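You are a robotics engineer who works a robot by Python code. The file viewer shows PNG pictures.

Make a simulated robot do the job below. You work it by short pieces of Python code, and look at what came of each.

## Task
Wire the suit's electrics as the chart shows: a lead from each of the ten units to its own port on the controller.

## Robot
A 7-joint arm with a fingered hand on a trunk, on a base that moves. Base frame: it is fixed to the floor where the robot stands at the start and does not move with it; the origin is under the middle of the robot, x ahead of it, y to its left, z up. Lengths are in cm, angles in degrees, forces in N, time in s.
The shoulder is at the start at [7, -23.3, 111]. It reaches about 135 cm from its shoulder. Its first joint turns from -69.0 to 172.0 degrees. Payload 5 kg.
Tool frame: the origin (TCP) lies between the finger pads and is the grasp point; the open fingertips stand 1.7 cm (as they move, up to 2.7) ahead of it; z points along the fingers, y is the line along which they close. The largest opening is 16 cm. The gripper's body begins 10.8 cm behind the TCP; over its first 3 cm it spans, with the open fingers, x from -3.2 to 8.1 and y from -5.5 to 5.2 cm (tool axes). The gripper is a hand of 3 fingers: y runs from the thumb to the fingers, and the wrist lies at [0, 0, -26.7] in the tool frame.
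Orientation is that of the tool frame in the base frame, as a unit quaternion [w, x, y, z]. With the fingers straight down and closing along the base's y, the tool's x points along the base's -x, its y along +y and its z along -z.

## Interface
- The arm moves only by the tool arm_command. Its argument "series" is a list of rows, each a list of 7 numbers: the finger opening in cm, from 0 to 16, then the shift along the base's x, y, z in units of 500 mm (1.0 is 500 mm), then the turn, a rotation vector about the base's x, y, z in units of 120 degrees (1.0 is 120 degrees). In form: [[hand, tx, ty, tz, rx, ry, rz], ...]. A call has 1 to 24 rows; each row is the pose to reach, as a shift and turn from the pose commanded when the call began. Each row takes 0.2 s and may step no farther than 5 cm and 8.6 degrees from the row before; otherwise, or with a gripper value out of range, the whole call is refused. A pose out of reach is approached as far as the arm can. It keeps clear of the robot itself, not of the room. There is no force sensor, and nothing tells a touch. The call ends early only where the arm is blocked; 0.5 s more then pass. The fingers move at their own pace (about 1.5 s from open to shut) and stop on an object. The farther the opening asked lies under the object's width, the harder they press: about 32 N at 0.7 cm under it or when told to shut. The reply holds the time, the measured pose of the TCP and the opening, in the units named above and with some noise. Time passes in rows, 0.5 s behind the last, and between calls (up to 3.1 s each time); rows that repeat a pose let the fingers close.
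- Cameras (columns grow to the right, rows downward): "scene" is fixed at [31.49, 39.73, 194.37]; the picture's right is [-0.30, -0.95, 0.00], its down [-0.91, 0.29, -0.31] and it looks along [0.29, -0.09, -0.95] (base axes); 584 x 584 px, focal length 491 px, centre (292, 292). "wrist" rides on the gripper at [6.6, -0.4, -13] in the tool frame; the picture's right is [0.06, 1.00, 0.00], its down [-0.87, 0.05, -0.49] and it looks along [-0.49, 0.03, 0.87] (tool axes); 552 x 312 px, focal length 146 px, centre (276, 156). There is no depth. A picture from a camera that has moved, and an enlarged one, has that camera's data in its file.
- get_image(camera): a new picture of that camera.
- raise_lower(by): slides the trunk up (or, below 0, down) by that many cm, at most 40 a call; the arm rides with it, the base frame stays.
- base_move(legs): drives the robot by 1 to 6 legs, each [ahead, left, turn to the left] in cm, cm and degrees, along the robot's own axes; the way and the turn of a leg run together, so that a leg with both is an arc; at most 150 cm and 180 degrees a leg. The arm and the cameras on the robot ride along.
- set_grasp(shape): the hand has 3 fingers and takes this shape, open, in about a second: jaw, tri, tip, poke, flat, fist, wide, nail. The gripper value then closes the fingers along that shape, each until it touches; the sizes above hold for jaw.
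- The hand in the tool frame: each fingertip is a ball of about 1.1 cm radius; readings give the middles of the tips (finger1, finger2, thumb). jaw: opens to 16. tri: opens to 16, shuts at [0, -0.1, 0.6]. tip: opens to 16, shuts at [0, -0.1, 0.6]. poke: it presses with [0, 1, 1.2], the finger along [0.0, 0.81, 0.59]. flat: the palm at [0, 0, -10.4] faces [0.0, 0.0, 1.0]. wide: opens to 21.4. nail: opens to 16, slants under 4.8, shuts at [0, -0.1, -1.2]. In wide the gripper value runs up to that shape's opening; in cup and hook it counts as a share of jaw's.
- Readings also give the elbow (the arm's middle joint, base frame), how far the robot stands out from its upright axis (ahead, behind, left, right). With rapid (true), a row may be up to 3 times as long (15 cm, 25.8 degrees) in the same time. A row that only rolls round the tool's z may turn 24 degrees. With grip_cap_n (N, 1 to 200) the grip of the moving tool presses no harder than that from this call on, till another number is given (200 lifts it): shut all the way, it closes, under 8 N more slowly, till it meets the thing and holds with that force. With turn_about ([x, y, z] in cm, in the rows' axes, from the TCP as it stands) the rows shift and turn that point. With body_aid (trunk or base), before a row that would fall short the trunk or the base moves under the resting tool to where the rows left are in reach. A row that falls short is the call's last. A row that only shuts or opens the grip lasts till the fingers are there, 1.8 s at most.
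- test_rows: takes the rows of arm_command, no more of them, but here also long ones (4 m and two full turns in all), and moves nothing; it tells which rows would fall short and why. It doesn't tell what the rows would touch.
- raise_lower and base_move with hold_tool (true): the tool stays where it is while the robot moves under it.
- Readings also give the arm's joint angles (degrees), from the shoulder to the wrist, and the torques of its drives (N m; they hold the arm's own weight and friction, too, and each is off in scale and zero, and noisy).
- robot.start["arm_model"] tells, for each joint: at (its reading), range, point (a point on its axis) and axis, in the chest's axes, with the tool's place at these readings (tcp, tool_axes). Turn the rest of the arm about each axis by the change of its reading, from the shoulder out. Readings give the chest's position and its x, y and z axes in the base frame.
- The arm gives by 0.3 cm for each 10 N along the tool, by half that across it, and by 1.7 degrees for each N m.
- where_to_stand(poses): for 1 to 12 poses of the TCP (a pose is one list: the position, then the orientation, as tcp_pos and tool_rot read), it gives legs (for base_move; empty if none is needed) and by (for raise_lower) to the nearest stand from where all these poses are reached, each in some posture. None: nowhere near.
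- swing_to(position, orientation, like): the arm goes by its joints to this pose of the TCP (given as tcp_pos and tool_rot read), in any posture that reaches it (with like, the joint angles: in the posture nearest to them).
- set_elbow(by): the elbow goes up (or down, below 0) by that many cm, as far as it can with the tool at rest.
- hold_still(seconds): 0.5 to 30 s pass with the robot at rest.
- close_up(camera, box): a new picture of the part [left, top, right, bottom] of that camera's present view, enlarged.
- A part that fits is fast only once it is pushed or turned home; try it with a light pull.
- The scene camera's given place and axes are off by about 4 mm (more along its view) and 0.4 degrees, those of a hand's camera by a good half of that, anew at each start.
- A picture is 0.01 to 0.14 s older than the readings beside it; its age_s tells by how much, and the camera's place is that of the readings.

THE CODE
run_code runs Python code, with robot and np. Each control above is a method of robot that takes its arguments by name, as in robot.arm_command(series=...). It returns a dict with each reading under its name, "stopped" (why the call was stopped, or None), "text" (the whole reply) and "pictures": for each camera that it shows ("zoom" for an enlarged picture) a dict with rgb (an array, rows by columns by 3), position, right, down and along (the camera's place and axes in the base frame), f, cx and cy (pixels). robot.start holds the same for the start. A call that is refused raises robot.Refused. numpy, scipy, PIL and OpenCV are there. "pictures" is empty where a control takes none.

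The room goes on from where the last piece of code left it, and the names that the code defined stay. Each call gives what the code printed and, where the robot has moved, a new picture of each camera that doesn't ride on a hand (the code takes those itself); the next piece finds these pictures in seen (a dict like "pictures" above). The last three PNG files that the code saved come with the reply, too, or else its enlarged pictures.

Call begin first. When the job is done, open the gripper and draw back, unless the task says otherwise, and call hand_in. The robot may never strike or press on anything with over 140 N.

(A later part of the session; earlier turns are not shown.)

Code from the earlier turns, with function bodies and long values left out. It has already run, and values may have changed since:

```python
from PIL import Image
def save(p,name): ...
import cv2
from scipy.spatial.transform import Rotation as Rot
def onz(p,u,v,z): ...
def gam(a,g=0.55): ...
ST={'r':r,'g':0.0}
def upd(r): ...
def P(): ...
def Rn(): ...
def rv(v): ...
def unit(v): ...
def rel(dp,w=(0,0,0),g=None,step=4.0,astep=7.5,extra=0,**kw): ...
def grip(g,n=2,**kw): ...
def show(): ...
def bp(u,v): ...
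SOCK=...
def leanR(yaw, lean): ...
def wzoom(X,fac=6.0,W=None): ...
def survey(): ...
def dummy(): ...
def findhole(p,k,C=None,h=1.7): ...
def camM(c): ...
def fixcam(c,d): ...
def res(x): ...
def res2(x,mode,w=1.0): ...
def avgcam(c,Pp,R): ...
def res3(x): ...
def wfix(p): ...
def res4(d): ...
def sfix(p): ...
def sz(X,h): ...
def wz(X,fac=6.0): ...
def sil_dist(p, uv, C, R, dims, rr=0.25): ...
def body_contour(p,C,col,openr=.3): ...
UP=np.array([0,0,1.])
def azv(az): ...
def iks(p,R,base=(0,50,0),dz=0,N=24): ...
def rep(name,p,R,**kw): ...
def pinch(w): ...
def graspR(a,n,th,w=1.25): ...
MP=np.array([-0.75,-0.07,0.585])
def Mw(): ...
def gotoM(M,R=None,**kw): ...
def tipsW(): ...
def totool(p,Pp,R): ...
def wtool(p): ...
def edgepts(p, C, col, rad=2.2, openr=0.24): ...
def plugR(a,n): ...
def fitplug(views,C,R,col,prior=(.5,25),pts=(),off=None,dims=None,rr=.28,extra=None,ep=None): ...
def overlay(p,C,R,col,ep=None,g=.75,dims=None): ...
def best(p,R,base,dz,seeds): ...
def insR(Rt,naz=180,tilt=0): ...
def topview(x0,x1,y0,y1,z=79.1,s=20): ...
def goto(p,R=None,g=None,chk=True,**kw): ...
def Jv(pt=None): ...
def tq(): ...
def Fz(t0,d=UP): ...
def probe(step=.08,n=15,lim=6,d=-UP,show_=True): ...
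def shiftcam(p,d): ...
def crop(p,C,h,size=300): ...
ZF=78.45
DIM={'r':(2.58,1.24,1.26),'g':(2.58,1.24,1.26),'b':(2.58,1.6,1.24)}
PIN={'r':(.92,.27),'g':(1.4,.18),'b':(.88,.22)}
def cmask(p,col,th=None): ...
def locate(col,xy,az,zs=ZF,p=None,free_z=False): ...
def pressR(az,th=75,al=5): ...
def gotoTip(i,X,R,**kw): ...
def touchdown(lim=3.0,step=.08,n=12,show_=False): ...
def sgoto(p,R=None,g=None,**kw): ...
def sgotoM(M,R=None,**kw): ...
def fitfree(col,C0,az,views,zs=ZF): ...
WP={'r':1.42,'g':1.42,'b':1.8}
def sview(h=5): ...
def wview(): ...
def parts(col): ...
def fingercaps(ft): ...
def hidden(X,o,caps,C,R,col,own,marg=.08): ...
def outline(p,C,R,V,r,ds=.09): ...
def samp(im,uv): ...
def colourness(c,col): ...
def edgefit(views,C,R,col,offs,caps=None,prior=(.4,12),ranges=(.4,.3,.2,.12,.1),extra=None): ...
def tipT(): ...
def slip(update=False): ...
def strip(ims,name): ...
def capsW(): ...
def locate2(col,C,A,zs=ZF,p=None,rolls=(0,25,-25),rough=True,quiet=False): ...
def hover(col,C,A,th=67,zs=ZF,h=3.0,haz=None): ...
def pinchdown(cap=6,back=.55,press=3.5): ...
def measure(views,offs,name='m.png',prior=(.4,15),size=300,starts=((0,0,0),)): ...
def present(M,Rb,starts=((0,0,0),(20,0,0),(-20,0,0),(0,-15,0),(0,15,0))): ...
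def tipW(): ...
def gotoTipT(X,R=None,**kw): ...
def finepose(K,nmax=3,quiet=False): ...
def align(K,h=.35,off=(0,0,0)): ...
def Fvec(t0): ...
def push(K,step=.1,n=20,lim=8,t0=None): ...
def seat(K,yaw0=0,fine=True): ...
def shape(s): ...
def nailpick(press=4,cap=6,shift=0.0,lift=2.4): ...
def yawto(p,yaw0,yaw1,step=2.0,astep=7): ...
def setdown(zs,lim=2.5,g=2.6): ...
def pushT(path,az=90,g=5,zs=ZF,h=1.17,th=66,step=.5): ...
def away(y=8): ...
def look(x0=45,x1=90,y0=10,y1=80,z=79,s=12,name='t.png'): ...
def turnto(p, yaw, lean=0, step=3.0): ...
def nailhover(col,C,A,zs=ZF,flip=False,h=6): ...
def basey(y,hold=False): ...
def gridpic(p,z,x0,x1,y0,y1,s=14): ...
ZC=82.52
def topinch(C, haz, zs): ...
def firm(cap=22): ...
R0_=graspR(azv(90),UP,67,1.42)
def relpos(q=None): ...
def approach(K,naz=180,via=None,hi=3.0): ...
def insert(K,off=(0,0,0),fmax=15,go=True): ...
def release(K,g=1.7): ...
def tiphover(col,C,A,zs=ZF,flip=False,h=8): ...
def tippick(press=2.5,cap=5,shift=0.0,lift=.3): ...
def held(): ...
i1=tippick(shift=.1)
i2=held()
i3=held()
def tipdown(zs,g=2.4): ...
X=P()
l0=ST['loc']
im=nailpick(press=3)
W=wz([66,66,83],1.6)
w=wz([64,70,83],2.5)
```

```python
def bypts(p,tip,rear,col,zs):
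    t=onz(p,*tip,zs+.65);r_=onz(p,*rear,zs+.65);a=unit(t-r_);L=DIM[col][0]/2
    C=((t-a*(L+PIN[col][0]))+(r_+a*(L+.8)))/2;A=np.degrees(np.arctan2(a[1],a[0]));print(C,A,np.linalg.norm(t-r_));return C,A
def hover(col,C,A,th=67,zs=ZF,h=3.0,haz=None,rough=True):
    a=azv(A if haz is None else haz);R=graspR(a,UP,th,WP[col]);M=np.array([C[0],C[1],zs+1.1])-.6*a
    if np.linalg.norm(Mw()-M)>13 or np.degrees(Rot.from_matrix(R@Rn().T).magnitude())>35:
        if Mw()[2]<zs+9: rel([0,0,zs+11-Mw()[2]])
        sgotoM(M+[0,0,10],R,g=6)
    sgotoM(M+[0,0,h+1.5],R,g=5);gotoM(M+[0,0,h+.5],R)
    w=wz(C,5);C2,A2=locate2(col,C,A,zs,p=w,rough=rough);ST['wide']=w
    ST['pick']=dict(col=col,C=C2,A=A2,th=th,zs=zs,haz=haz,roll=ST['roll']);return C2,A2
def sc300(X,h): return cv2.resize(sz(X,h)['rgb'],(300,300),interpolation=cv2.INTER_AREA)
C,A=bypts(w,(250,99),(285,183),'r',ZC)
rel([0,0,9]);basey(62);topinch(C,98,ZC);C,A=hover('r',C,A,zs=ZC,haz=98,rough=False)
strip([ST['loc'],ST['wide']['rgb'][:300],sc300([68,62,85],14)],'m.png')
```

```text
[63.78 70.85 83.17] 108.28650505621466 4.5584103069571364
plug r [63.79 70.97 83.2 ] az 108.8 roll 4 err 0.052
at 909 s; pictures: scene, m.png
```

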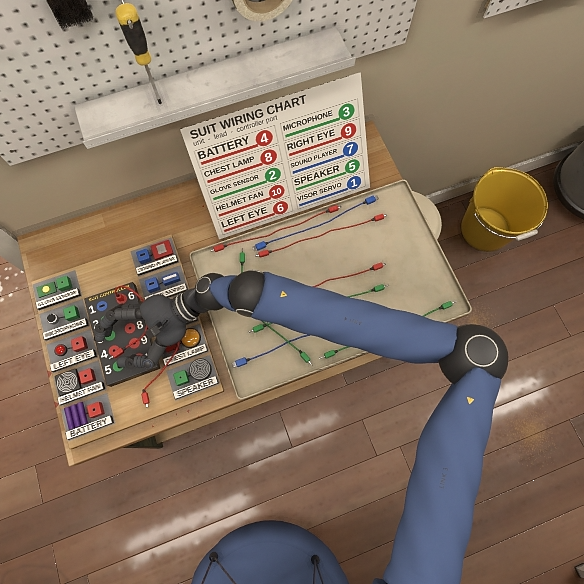

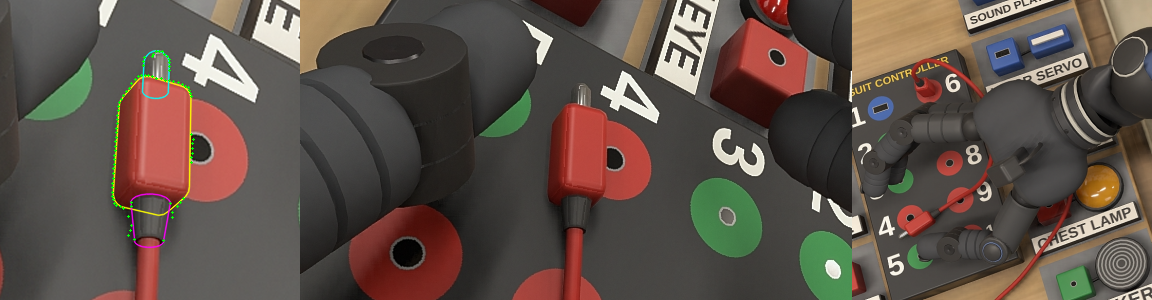

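```python
def pinchdown(cap=6,back=.6,press=3.5):
    k=ST['pick'];col=k['col'];zs=k['zs']
    for it in range(3):
        a=azv(k['A']);ah=a if k['haz'] is None else azv(k['haz']);R=graspR(ah,UP,k['th'],WP[col])
        ro=np.radians(abs(k['roll']));wd=DIM[col][1]*np.cos(ro)+DIM[col][2]*np.sin(ro);dw=(wd-1.24)*1.08
        M=np.array([k['C'][0],k['C'][1],zs+1.1])-back*a
        gotoM(M+[0,0,1.5],R,g=3.4+dw,step=1.0)
        w=wz(M,6);C2,A2=locate2(col,k['C'],k['A'],zs,p=w,rolls=(k['roll'],),rough=False,quiet=True);d=C2-k['C'];dA=A2-k['A'];k.update(C=C2,A=A2,roll=ST['roll'])
        if np.linalg.norm(d[:2])<.25 and abs(dA)<5:break
        print('moved',d,dA)
    else: raise RuntimeError('plug keeps moving')
    M=np.array([k['C'][0],k['C'][1],zs+1.1])-back*azv(k['A'])
    rel(M+[0,0,.65]-Mw(),g=2.0+dw,step=.5)
    w=wz(M,6);C2,A2=locate2(col,k['C'],k['A'],zs,p=w,rolls=(k['roll'],),rough=False,quiet=True);d=C2-k['C'];d[2]=0
    if np.linalg.norm(d)>.45: raise RuntimeError('odd %s'%d)
    rel(d*.8+(M-Mw())*[.5,.5,0],g=1.3+dw,extra=1)
    o=probe(.09,12,press,show_=False)
    if abs(Mw()[2]-M[2])>.3: raise RuntimeError('stopped high %s %s'%(o,M))
    if dw>(WP[col]-1.42)*1.08+.15:
        grip(1.0+(WP[col]-1.42)*1.08,3,grip_cap_n=cap);rel([0,0,-.1])
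    ST['pre']=gam(crop(wz(M,6),k['C'],3.2,300)['rgb'],.75)
    grip(0,4,grip_cap_n=cap)
    print('corr',d[:2],'floor',o[-2:],'M',M,'now',Mw(),'tips z',tipsW()[1:,2],ST['r']['fingertips'])
    aa=unit(ah+azv(k['A']));ST['Ct']=MP+[0,.2,0]+Rn().T@(back*aa-.4*UP);ST['Rt']=Rn().T@plugR(aa,UP);ST['col']=col
pinchdown();firm();rel([0,-1,7],step=1.5)
pics=present([66,66,92],R0_);strip([ST['pre']]+pics,'m.png')
```

```text
corr [-0.12  0.01] floor [(83.74, 2.9), (83.74, 5.3)] M [64.09 70.45 83.62] now [63.97 70.56 83.51] tips z [83.46 83.65] [[1.5, 0.23, 0.47], [-1.51, 1.39, 0.65], [-0.06, -1.34, 0.36]]
held [[1.52, 0.04, 0.37], [-1.53, 1.29, 0.72], [-0.02, -1.25, 0.45]]
tip [ 0.47 -0.3   3.91] moved [ 0.36 -0.36  0.56] axis [ 0.49 -0.07  0.87] turn [ 3. -2.  7.] offs [ 0.05  0.   -0.06  0.02  0.    0.  ] sd [0.04 0.02 0.04 3.14 0.66 0.38] 
 in plug frame (a,b,n): G [-0.33  1.04  2.43] F [-1.61 -1.34  0.5 ] T [-0.85  1.63  0.56]
at 927 s; pictures: scene, m.png
```

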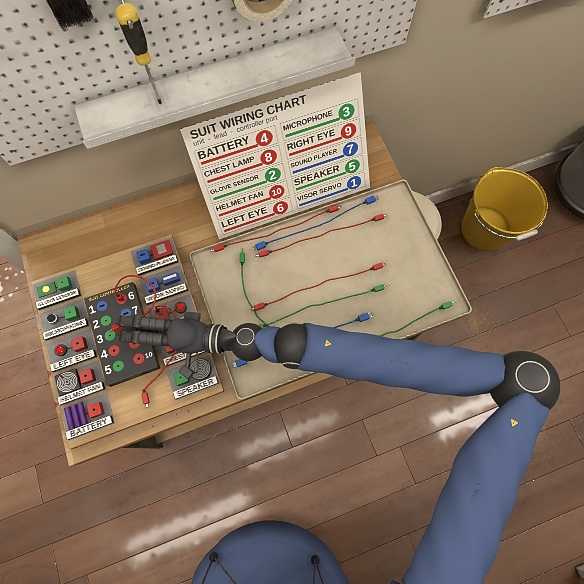

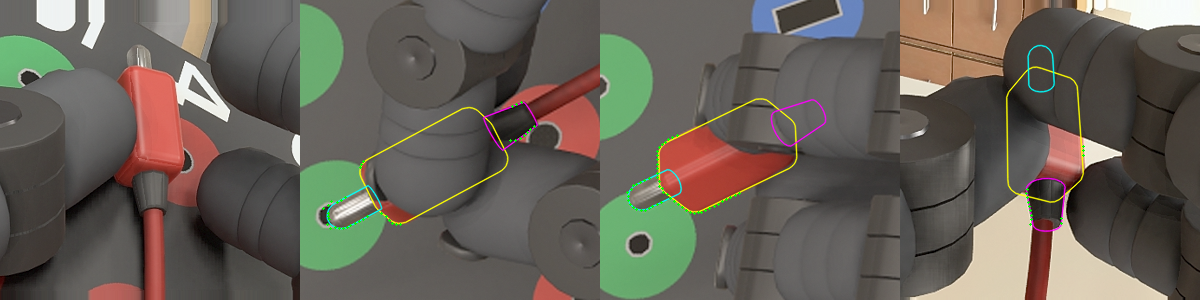

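```python
def putback(xy,az,zs):
    R=plugR(azv(az),UP)@ST['Rt'].T;C=np.array([xy[0],xy[1],zs+.63])
    goto(C+[0,0,6]-R@ST['Ct'],R,step=2,astep=6);goto(C+[0,0,.8]-R@ST['Ct'],R,step=1.2);o=probe(.12,12,2.5,show_=False);print(o[-2:])
    grip(2.4,3);rel([0,0,3.5],g=5,step=1.2);return C
C=putback((67.5,71.2),78,ZC)
w=wz(C,4);C,A=locate2('r',C,82,zs=ZC,p=w);strip([ST['loc'],w['rgb'][:300]],'m.png')
```

```text
[(83.6, 0.3), (83.54, 3.2)]
plug r [66.94 71.14 83.3 ] az 96.6 roll -15 err 0.031
at 939 s; pictures: scene, m.png
```

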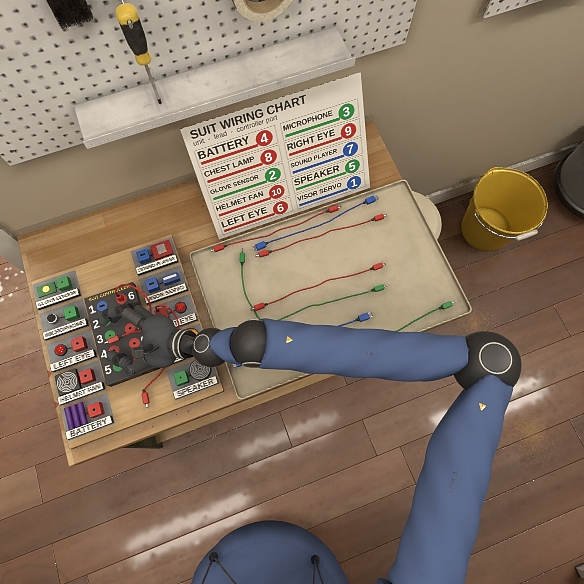

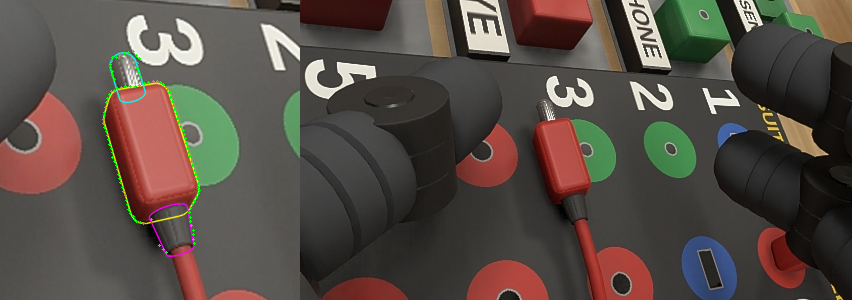

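```python
C,A=hover('r',C,A,zs=ZC,haz=90,rough=False)
pinchdown(back=.4);firm();rel([0,-1,7],step=1.5)
pics=present([66,66,92],R0_);strip([ST['pre']]+pics,'m.png')
```

```text
plug r [66.97 71.15 83.37] az 96.1 roll -26 err 0.030
corr [-0.39  0.15] floor [(83.76, 2.4), (83.73, 4.6)] M [66.98 70.77 83.62] now [66.74 70.91 83.57] tips z [83.46 83.76] [[1.53, 1.11, 0.5], [-1.56, 1.52, 0.79], [0.07, -1.43, 0.45]]
held [[1.51, 0.19, 0.23], [-1.56, 1.52, 0.79], [0.01, -0.97, 0.3]]
tip [0.04 0.23 3.16] moved [ 0.07  0.05 -0.03] axis [0.44 0.04 0.9 ] turn [10. -1.  3.] offs [-0.    0.02 -0.   -0.    0.    0.  ] sd [0.04 0.03 0.05 4.81 1.18 0.99] 
 in plug frame (a,b,n): G [0.28 1.41 2.19] F [-0.5  -1.4   0.45] T [-0.36  1.58  0.41]
at 960 s; pictures: scene, m.png
```

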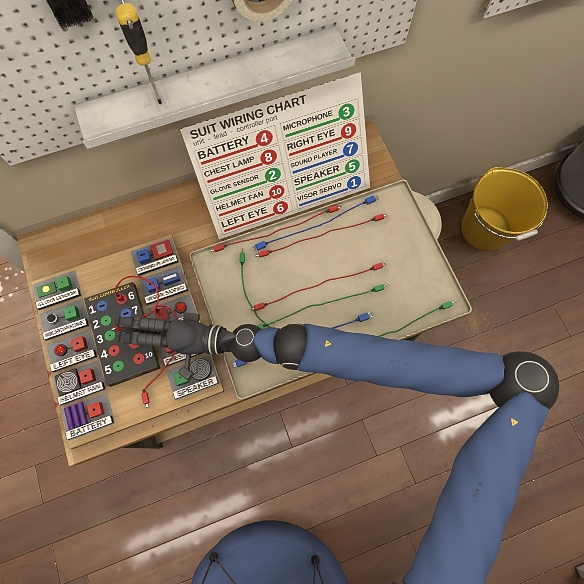

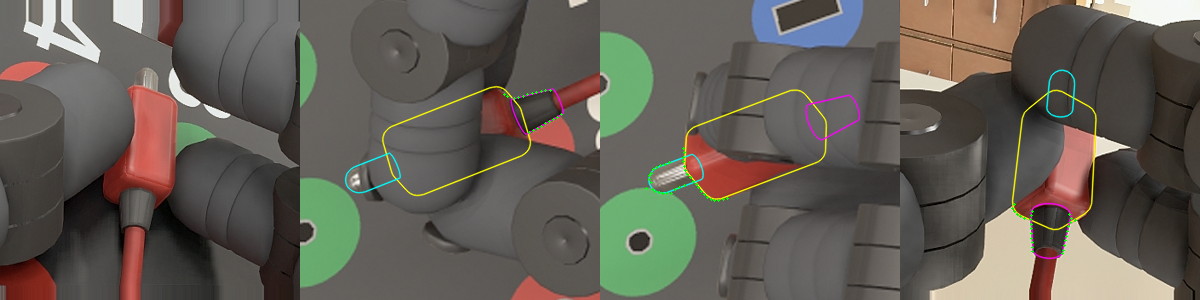

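```python
def doins(K,naz=180,via=None,name='m.png'):
    a_=approach(K,naz,via);st=insert(K);ims=a_[1:]+[ST['ins']]
    if st=='home':ims.append(release(K))
    strip(ims,name);return st
basey(72,True)
st=doins('leye',via=[72,76,96])
if st=='home': away(25);look(55,92,45,90,z=84,s=15)
```

```text
in-hand change [ 0.01  0.02  0.   -0.13 -1.07 -0.3 ] tip [ 0.01 -0.03  0.06]
 fine ['3', 'fan', '2', '4', '1', '8', '7'] [ 0.03 -0.05  0.  ] cost 0.7
 err [-0.14  0.04 -0.84]
 fine ['3', 'fan', '2', '4', '1', '8', '7'] [ 0.06 -0.02  0.04] cost 1.0
 err [-0.04  0.08 -0.03]
-0.20:-1 -0.01:1 0.11:1 0.15:2 0.19:1 0.36:2 0.40:4 (s0.01) 0.45:5 0.55:6 (s0.03) 0.60:7 0.71:8 (s0.03) 0.74:8 0.90:9 (s0.04) 1.00:9 1.13:10 (s0.05) 1.16:11 (s0.06) 1.16:14 (s0.09) 1.17:14 (s0.09) 1.07:17 (s0.11) | home F [-1.8 -2.9 17. ] [[1.51, 0.19, 0.23], [-1.56, 1.52, 0.79], [-0.05, -0.88, 0.33]]
seat leye gap -0.04 +- 0.03 xy [-0.01  0.02] tilt [ 0.5 -0.5]
at 991 s; pictures: scene, m.png, t.png
```

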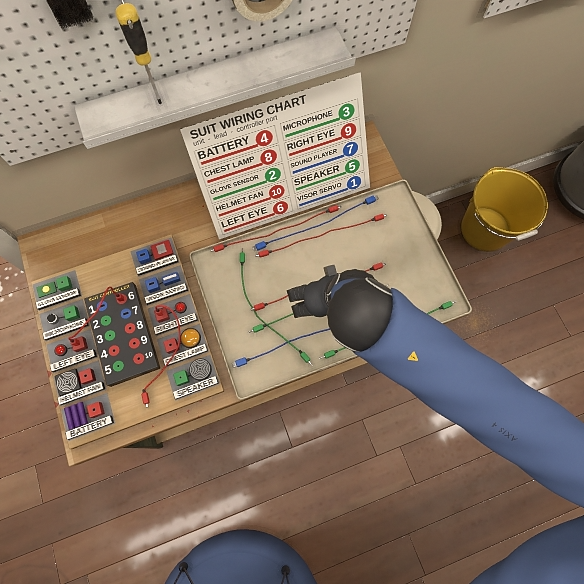

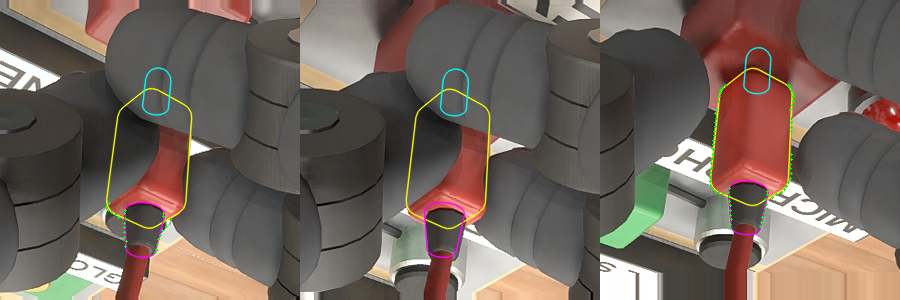

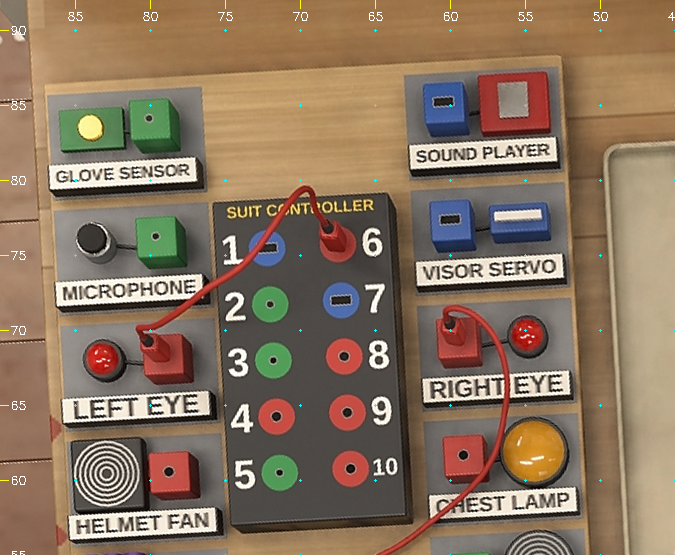

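```python
grip(0.8,1)
sgoto([61,70,97],leanR(215,0));goto([61,71,90.5],step=2);goto([70,74,90.5],step=1);goto([78,77.5,90.5],step=1);upd(robot.hold_still(seconds=1));goto([72,74,93],step=1.5);goto([64,68,100],step=2)
basey(58)
C,A=nailhover('b',[53.9,45],93,flip=True);l0=ST['loc'];im=nailpick(press=3);grip(0,2,grip_cap_n=8);strip([l0,im],'m.png')
for p_ in [(53.5,42,88),(53.5,38,95)]:goto(p_,step=1.2)
W=wz([55,32,82],1.8);save(W,'W.png')
```

```text
plug b [53.96 44.98 79.07] az 92.7 roll -0 err 0.029
nail [(77.67, 1.9), (77.61, 4.6)] tips over floor [0.95 1.04 1.12] width 1.45 1.38
at 1028 s; pictures: scene, m.png, W.png
```

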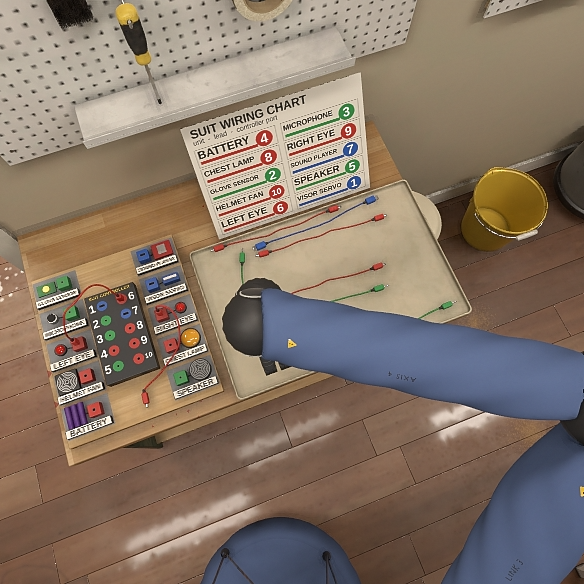

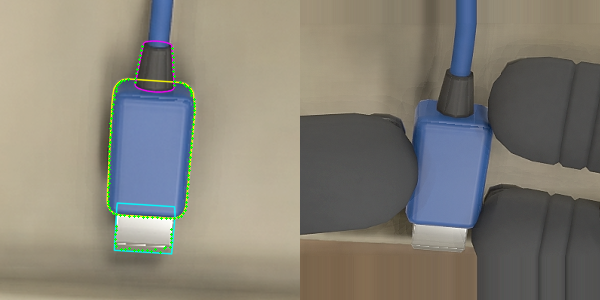

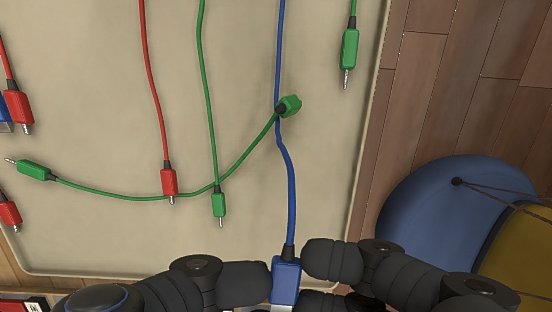

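```python
for p_ in [(54,31,101),(54.5,23,106),(55,17,109)]:goto(p_,step=1.0)
upd(robot.hold_still(seconds=1.5));W=wz([55,22,82],1.8);save(W,'W.png');print(ST['r']['fingertips'])
```

```text
[[1.45, 1.63, -1.16], [-1.51, 1.48, -1.12], [-0.03, -1.9, -1.31]]
at 1037 s; pictures: scene, W.png
```

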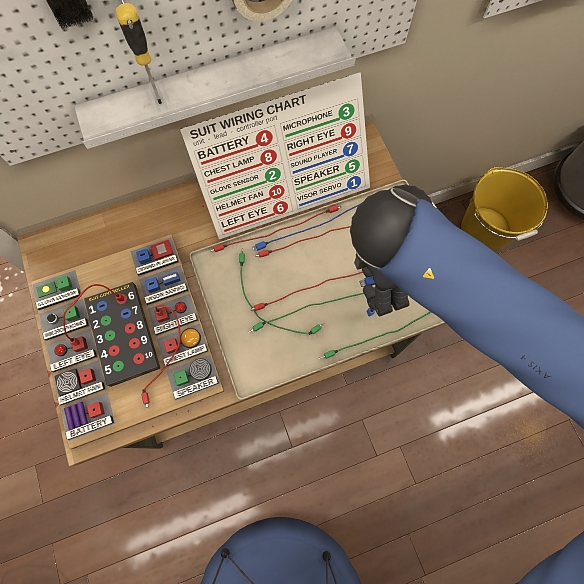

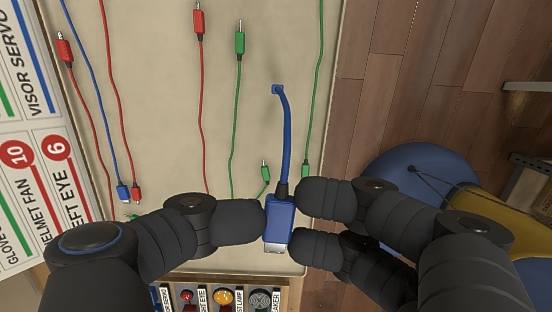

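```python
def hangpic(x,y,name='t.png'):
    W=wz([x,y,80],2.2);Image.fromarray(gridpic(W,80.5,x-11,x+11,y-11,y+11)).save(name)
rel([0,0,3],step=1);basey(64,True);goto([71,46,112],leanR(270,0),step=1.2);rel([0,0,-1.5],step=.5);upd(robot.hold_still(seconds=4));hangpic(71,42)
```

```text
at 1053 s; pictures: scene, t.png
```

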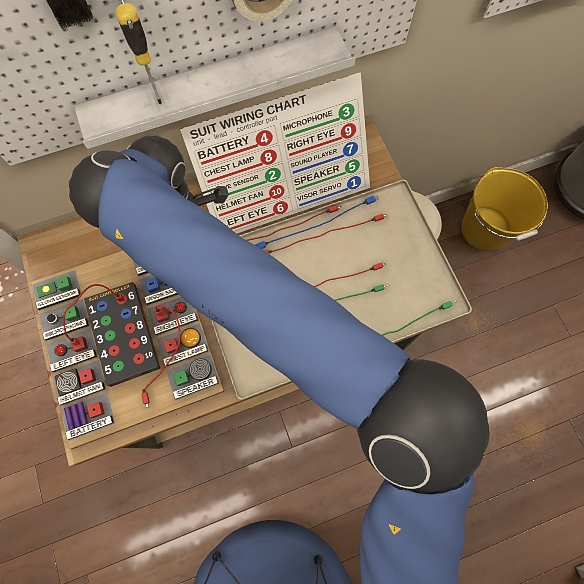

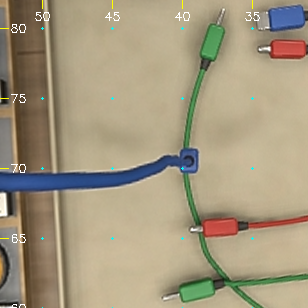

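```python
rel([0,2.4,0],step=.5);upd(robot.hold_still(seconds=2))
goto([71,49,108],step=.5);goto([70,53.5,104],step=.8);goto([67,62,97],step=1.2);goto([64.5,70.3,88],leanR(268,0),step=1.2);goto([64.5,70.3,85],step=1)
setdown(ZC);w=wz([64.5,70,83],2.5);C,A=locate2('b',[64.5,70.3],88,zs=ZC,p=w)
topinch(C,A,ZC);C,A=hover('b',C,A,zs=ZC);strip([ST['loc'],w['rgb'][:300],sc300([68,56,83],18)],'m.png')
```

```text
down [(81.59, 0.4), (81.66, 3.2)] tips z [83.55 83.4  83.62]
plug b [64.45 70.37 83.17] az 80.7 roll -1 err 0.035
plug b [64.51 70.41 83.19] az 82.7 roll -1 err 0.038
at 1091 s; pictures: scene, m.png
```

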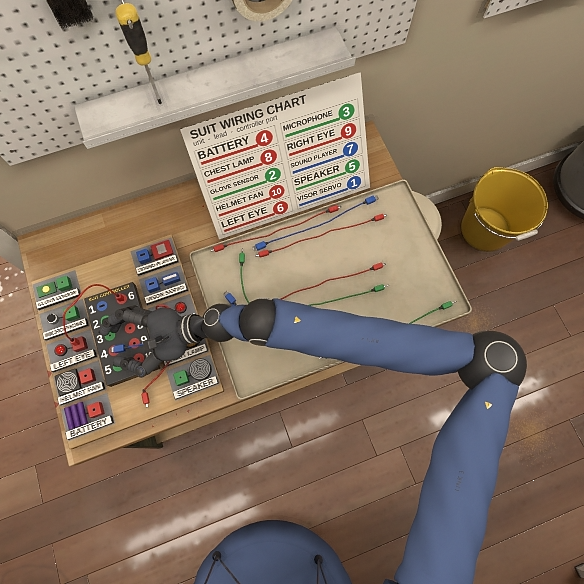

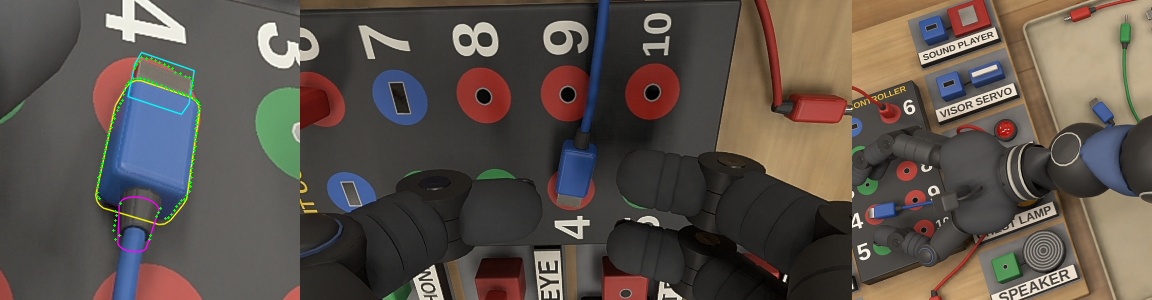

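```python
pinchdown(back=.45);firm();rel([0,-1,7],step=1.5)
R0_=graspR(azv(90),UP,67,1.8)
pics=present([68,58,93],R0_);strip([ST['pre']]+pics,'m.png')
```

```text
corr [0.09 0.1 ] floor [(83.6, 2.9), (83.63, 4.2)] M [64.41 69.9  83.62] now [64.48 70.12 83.45] tips z [83.44 83.61] [[1.49, 0.6, 0.56], [-1.5, 1.75, 0.7], [-0.04, -1.5, 0.37]]
held [[1.52, 0.31, 0.42], [-1.46, 1.55, 0.66], [0.03, -1.43, 0.39]]
tip [-0.44  0.28  3.06] moved [-0.33  0.02 -0.09] axis [0.25 0.08 0.96] turn [ 6.  7. -2.] offs [ 0.01 -0.09  0.   -0.04 -0.01 -0.01] sd [0.04 0.03 0.05 2.15 1.01 0.86] 
 in plug frame (a,b,n): G [0.12 1.06 2.34] F [-0.33 -1.41  0.29] T [-0.42  1.87  0.27]
at 1110 s; pictures: scene, m.png
```

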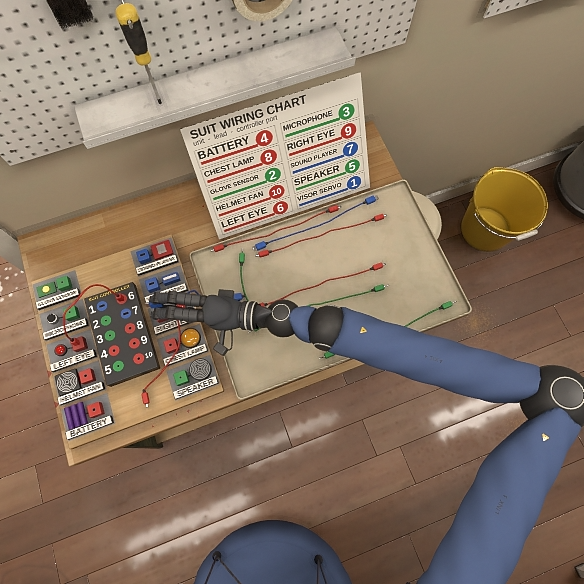

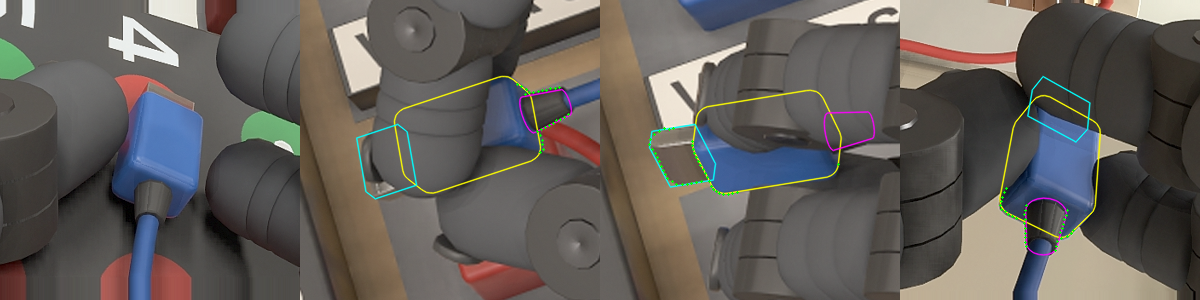

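```python
def present(M,Rb,angs=(-50,-130),starts=((0,0,0),(15,0,0),(-15,0,0),(0,-12,0),(0,12,0)),extra=()):
    ax=unit([Rb[0,2],Rb[1,2],0]);V=list(extra)
    for an in angs:
        gotoM(M,rv(an*ax)@Rb,step=2,astep=6);V.append(sview())
    gotoM(M,rv(angs[0]*ax)@Rb,step=2,astep=6)
    V.append(wview());ST['views']=V
    return measure(V,[.05]*(len(V)-1)+[.015],starts=starts,name=None)
pics=present([70,52,95],R0_,extra=[ST['views'][1]]);strip(pics,'m.png')
```

```text
tip [-0.41  0.44  3.03] moved [ 0.03  0.16 -0.03] axis [0.24 0.06 0.97] turn [-1.  1.  0.] offs [ 0.05 -0.04 -0.03  0.02  0.03 -0.06  0.01 -0.01] sd [0.03 0.02 0.03 1.28 0.46 0.65] 
 in plug frame (a,b,n): G [0.06 1.23 2.2 ] F [-0.17 -1.48  0.23] T [-0.28  1.77  0.19]
at 1118 s; pictures: scene, m.png
```

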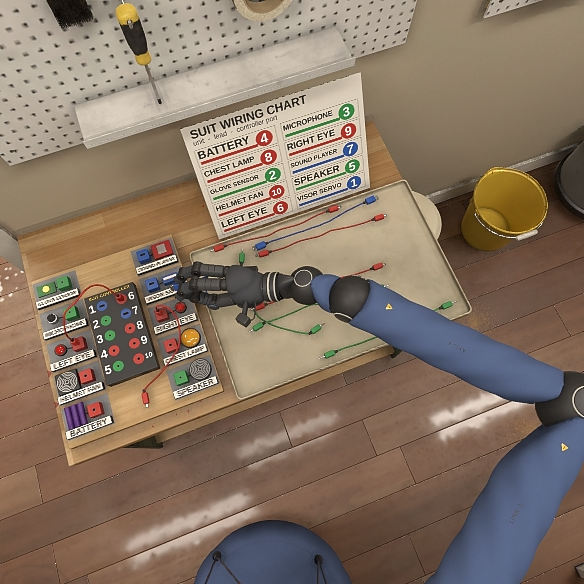

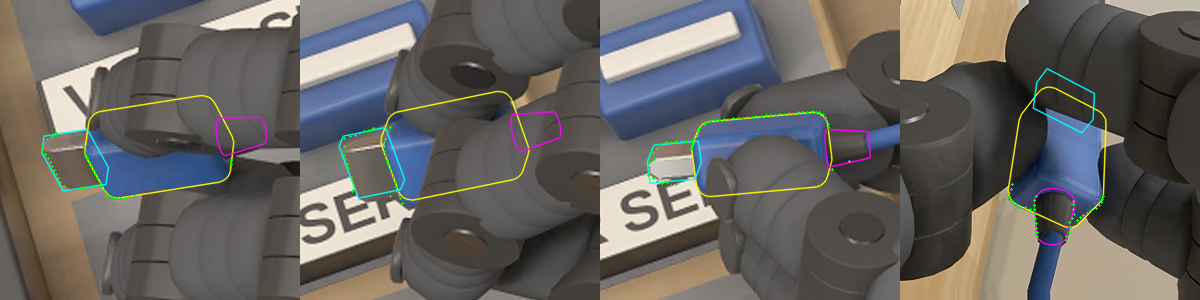

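```python
st=doins('visor',naz=183.2,via=[76,55,93])
if st=='home': away(20);look(52,92,25,90,z=79.1,s=13)
```

```text
in-hand change [ 0.04 -0.03  0.03  1.48 -1.15  2.57] tip [0.04 0.14 0.06]
 fine ['8', '9', '3', '4', '10'] [ 0.03 -0.11  0.02] cost 2.1
 err [ 0.08  0.02 -0.69]
 fine ['8', '9', '3', '4', '10'] [-0.01 -0.    0.03] cost 0.4
 err [-0.09 -0.   -0.03]
-0.19:1 0.00:2 -0.06:2 0.07:3 0.26:5 (s0.05) 0.35:4 0.29:5 (s0.08) 0.29:5 0.42:9 (s0.08) 0.45:9 0.45:10 (s0.12) 0.50:11 (s0.12) 0.74:13 (s0.14) 0.76:14 (s0.14) 0.76:10 (s0.13) 0.97:11 (s0.14) 0.99:12 (s0.12) 1.01:15 (s0.15) 1.06:17 (s0.16) | home F [-1.4 -1.6 17.2] [[1.41, -0.09, 0.27], [-1.47, 1.78, 0.75], [-0.01, -1.13, 0.44]]
seat visor gap -0.03 +- 0.04 xy [0.   0.01] tilt [ 0.1 -0.4]
at 1145 s; pictures: scene, m.png, t.png
```

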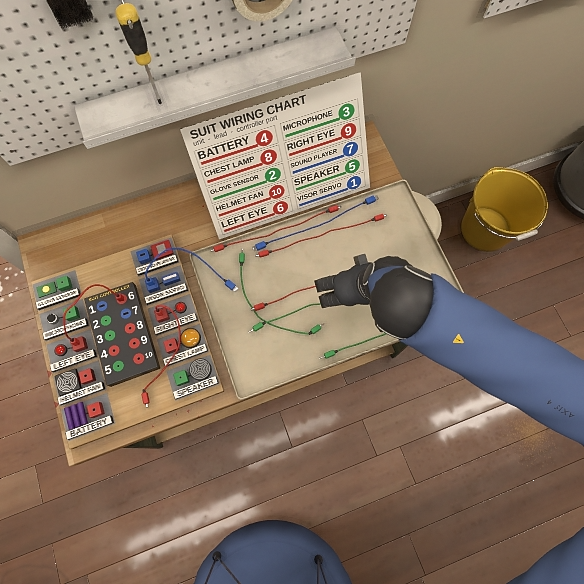

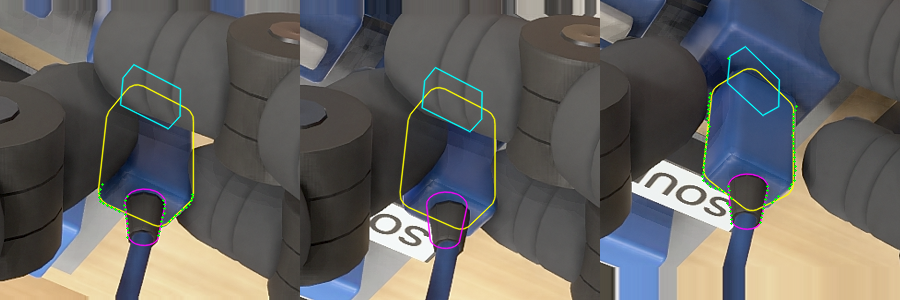

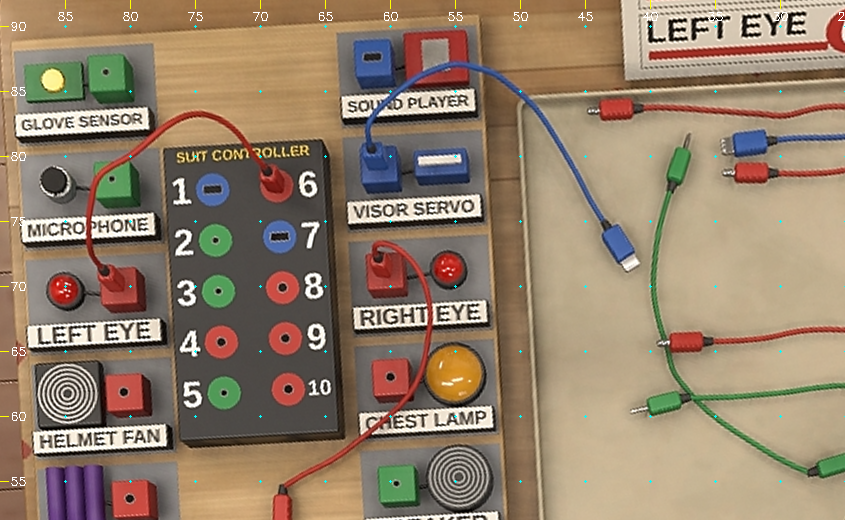

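```python
C,A=tiphover('b',[73.2,42.4],-150);l0=ST['loc']
i1=tippick();yawto([73,44.3,P()[2]],0,50,step=.6);X=P();tipdown(ZF,g=2.8)
C,A=nailhover('b',X[:2],-100);l1=ST['loc'];im=nailpick(press=3);grip(0,2,grip_cap_n=8);strip([l0,i1,l1,im],'m.png')
```

```text
plug b [73.18 42.45 79.07] az -147.9 roll 0 err 0.029
tip [(79.67, 0.3), (79.65, 2.5)] tips over floor [1.14 1.18 1.36] width 1.34 1.31
plug b [72.83 41.79 79.17] az -142.3 roll -8 err 0.023
nail [(77.88, 2.7), (77.73, 4.7)] tips over floor [0.91 1.12 1.22] width 0.93 0.89
at 1182 s; pictures: scene, m.png
```

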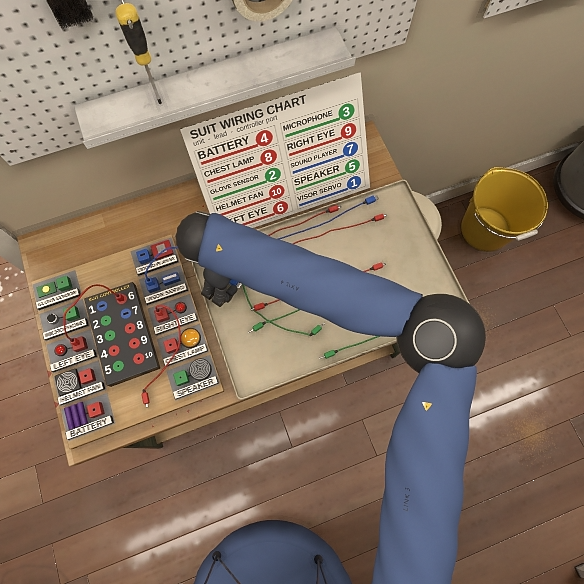

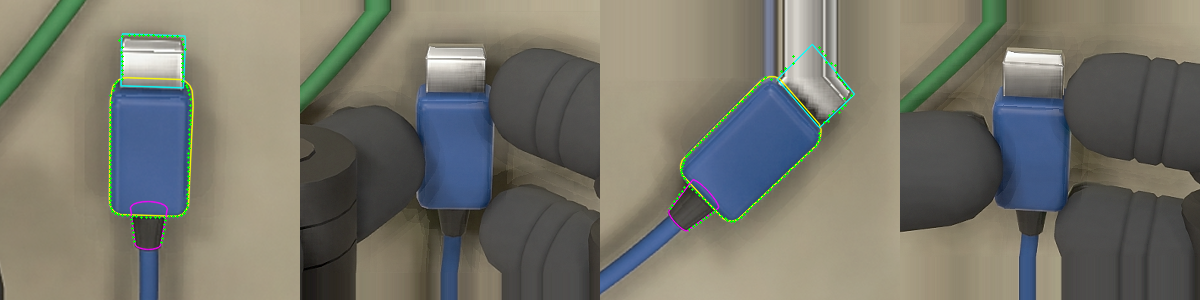

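```python
rel([0,2,5],step=1);print(ST['r']['fingertips']);W=wz(P()+[0,0,-2],2.5);strip([held(),W['rgb'][:300]],'m.png');show()
```

```text
[[1.54, 1.18, -1.17], [-1.49, 1.27, -1.08], [-0.09, -2.2, -1.27]]
t 1184.0 tcp [72.74, 43.81, 85.77] q [0.002, -0.322, 0.947, 0.002] g 0.8 [[1.54, 1.18, -1.17], [-1.49, 1.27, -1.08], [-0.09, -2.2, -1.27]] 
  j [119.4, 24.6, -121.6, 84.6, -74.0, 27.9, 19.0] elb [38.44, 17.1, 129.52] base [-14.96, 61.05, -0.3] trunk [-44.6, 49.4]
at 1184 s; pictures: scene, m.png
```

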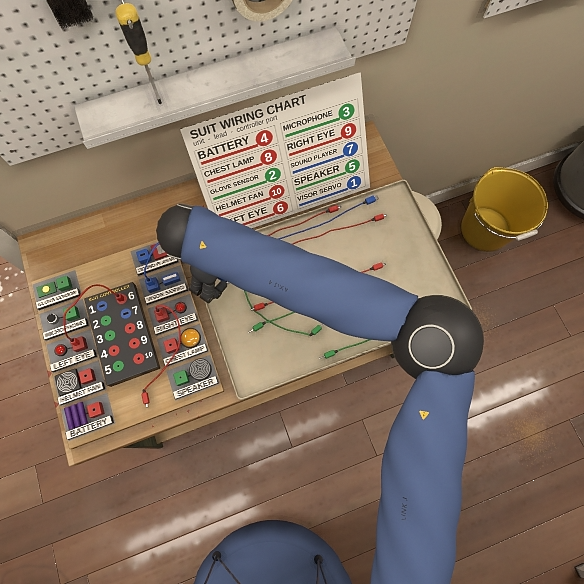

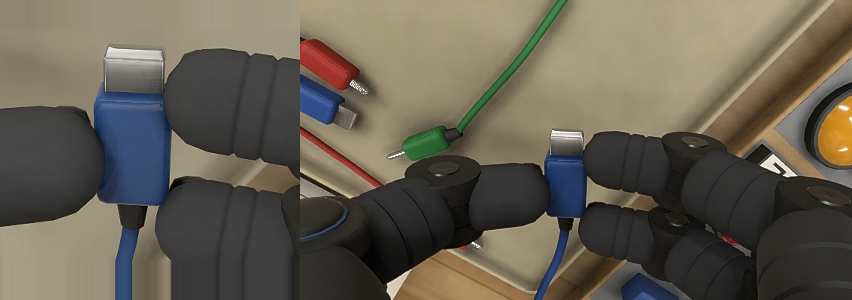

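```python
basey(80,True)
turnto([68,52,95],205,step=1.5);turnto([62,62,95],160,step=1.5);turnto([62,69,90],110,step=1.5);turnto([62.3,70,86],82,step=1.2);show()
W=wz([66,66,83],1.6);setdown(ZC,g=3.0);w=wz([62,70,83],2.5)
C,A=locate2('b',[62,70.3],100,zs=ZC,p=w);strip([W['rgb'][:300],w['rgb'][:300],ST['loc']],'m.png')
```

```text
t 1196.3 tcp [62.33, 69.96, 86.11] q [0.001, 0.755, 0.656, -0.002] g 0.77 [[1.45, 1.07, -1.09], [-1.49, 1.27, -1.08], [-0.09, -2.2, -1.27]] 
  j [120.9, 25.6, -115.8, 100.4, -74.2, 24.9, 169.9] elb [37.47, 35.46, 130.79] base [-14.88, 80.06, 0.1] trunk [-44.4, 49.6]
down [(81.85, 1.7), (81.84, 3.3)] tips z [83.52 83.51 83.68]
plug b [62.02 70.22 83.17] az 106.8 roll -2 err 0.029
at 1207 s; pictures: scene, m.png
```

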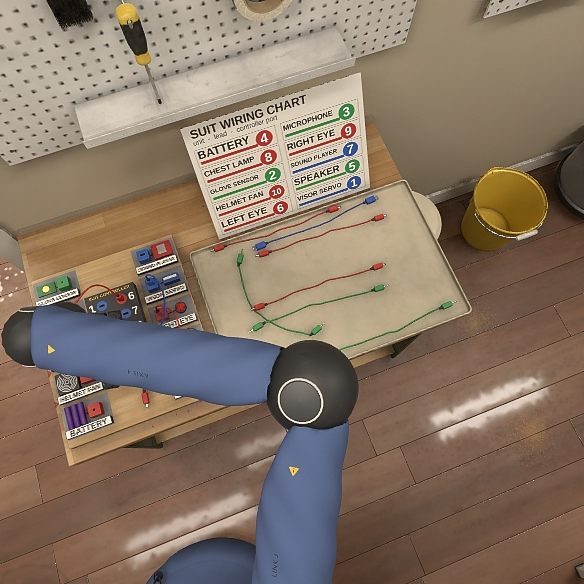

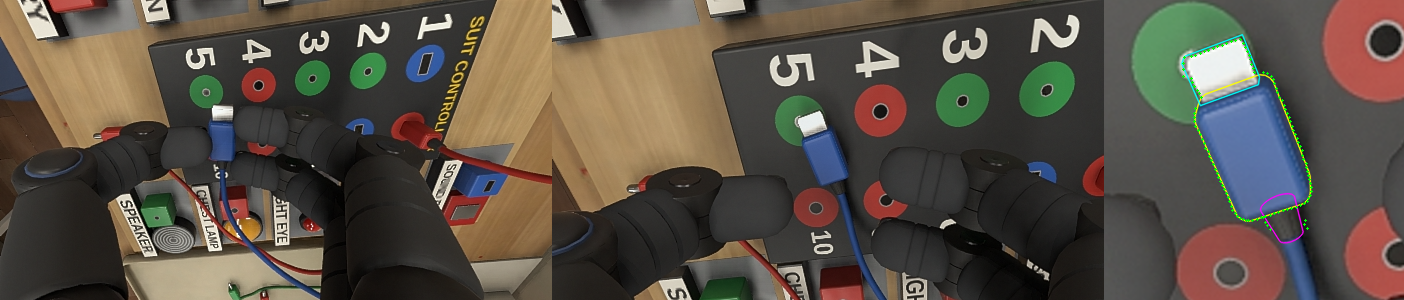

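```python
rel([0,0,9]);basey(60);topinch(C,105,ZC);C,A=hover('b',C,A,zs=ZC);l0=ST['loc']
pinchdown(back=.7);firm();rel([0,-1,7],step=1.5)
pics=present([67,62,95],R0_,angs=(-65,-125));strip([ST['pre']]+pics,'m.png')
```

```text
plug b [61.99 69.98 83.15] az 106.0 roll -1 err 0.025
corr [ 0.01 -0.14] floor [(83.72, 0.0), (83.7, 7.6)] M [62.19 69.44 83.62] now [62.19 69.31 83.58] tips z [83.53 83.71] [[1.61, 0.89, 0.48], [-1.5, 1.59, 0.69], [0.03, -1.54, 0.55]]
held [[1.46, 0.45, 0.24], [-1.53, 1.61, 0.78], [-0.02, -1.44, 0.34]]
tip [-0.1   0.19  3.57] moved [-0.1  -0.12  0.19] axis [0.37 0.1  0.92] turn [2. 1. 1.] offs [ 0.02 -0.01 -0.03  0.03 -0.    0.  ] sd [0.03 0.03 0.04 1.97 0.48 0.86] 
 in plug frame (a,b,n): G [-0.16  0.76  2.6 ] F [-0.85 -1.54  0.49] T [-0.77  1.75  0.57]
at 1241 s; pictures: scene, m.png
```

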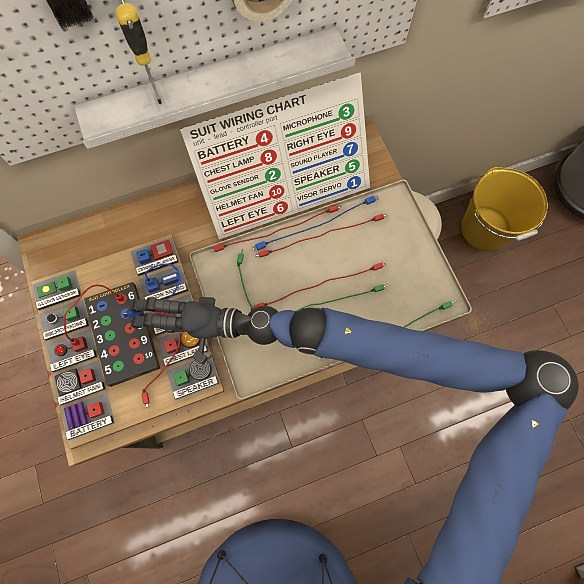

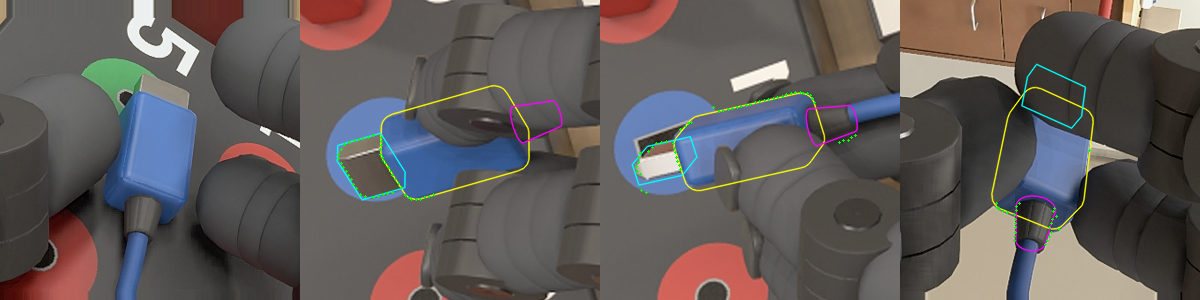

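```python
pics=present([68,44,94],R0_,angs=(-65,-125),starts=((0,0,0),));strip(pics,'p.png')
```

```text
tip [0.13 0.46 3.45] moved [ 0.23  0.26 -0.11] axis [0.45 0.19 0.87] turn [ 3. -7. -2.] offs [ 0.04 -0.02 -0.02 -0.02  0.   -0.  ] sd [0.04 0.03 0.04 0.94 0.41 0.65] 
 in plug frame (a,b,n): G [0.01 0.86 2.55] F [-0.76 -1.51  0.57] T [-0.8   1.78  0.51]
at 1249 s; pictures: scene, p.png
```

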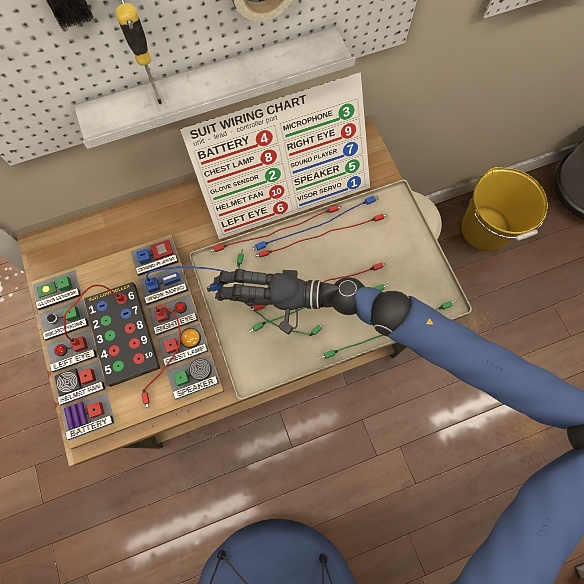

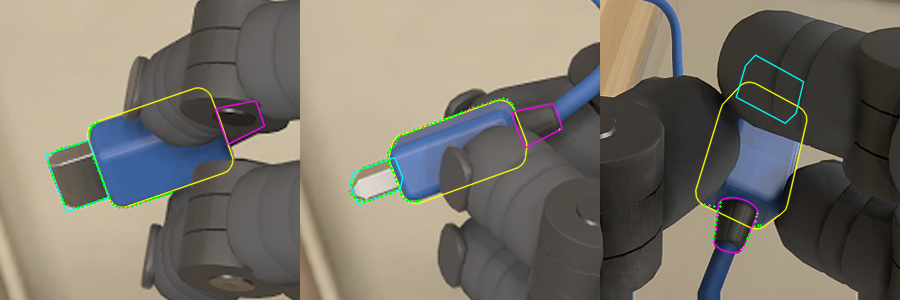

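```python
gotoM([69,58,95],insR(ST['Rt'],190),step=2,astep=6)
st=doins('1',naz=183.2,via=[71,70,89])
if st=='home': away(20);look(52,92,25,90,z=84,s=13)
```

```text
in-hand change [ 0.07  0.06  0.02 -2.18 -2.74  2.28] tip [0.05 0.06 0.17]
 fine ['2', '7', '3', '8', '4'] [ 0.03 -0.08  0.01] cost 1.5
 err [-0.04 -0.02 -0.72]
 fine ['2', '7', '3', '8', '4'] [ 0.13  0.05 -0.01] cost 3.2
 err [ 0.06  0.03 -0.02]
-0.00:-0 -0.02:2 0.14:1 0.24:2 0.29:4 (s0.04) 0.27:3 0.29:6 (s0.10) 0.35:9 0.38:10 (s0.14) 0.40:12 (s0.15) 0.54:14 (s0.17) 0.55:13 (s0.17) 0.58:15 (s0.19) | stuck F [-3.  -0.8 15.2] [[1.48, -0.07, 0.23], [-1.49, 1.63, 0.76], [0.0, -1.16, 0.39]]
at 1265 s; pictures: scene, m.png
```

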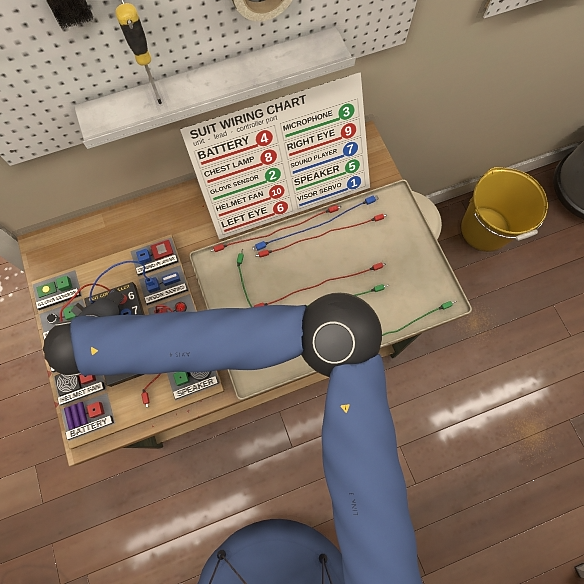

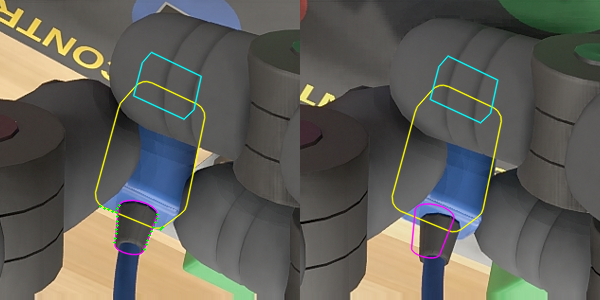

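```python
def more(K,fmax=21,n=10,lat=.02):
    log=[];pl=PIN[ST['col']][0];state='?'
    for i in range(n):
        f=Fvec(ST['t0']);d_=np.clip(f[:2]*lat,-.06,.06)
        rel([d_[0],d_[1],-.1]);f=Fvec(ST['t0']);d=SOCK[K][2]-tipW()[2];r1,q=relpos();sl=ST['r0']-r1
        log.append('%.2f:%.0f(s%.2f,%.0f,%.0f)'%(d,f[2],sl,f[0],f[1]))
        if sl>.55:state='slipping';break
        if f[2]>fmax or (f[2]>16 and d-sl>pl-.05):state='home' if d-sl>pl-.12 else 'stuck';break
    print(' '.join(log),state,ST['r']['fingertips']);ST['ins']=overlay(q,ST['Ct'],ST['Rt'],ST['col']);return state
st=more('1');ims=[ST['ins']]
if st=='home':ims.append(release('1'))
strip(ims,'m.png')
if st=='home': away(20);look(52,92,25,90,z=84,s=13)
```

```text
0.58:17(s0.28,-3,0) 0.73:16(s0.38,-4,1) 0.80:18(s0.48,-5,0) 0.96:16(s0.59,-3,1) slipping [[1.48, -0.07, 0.23], [-1.5, 1.65, 0.66], [-0.06, -1.09, 0.3]]
at 1267 s; pictures: scene, m.png
```

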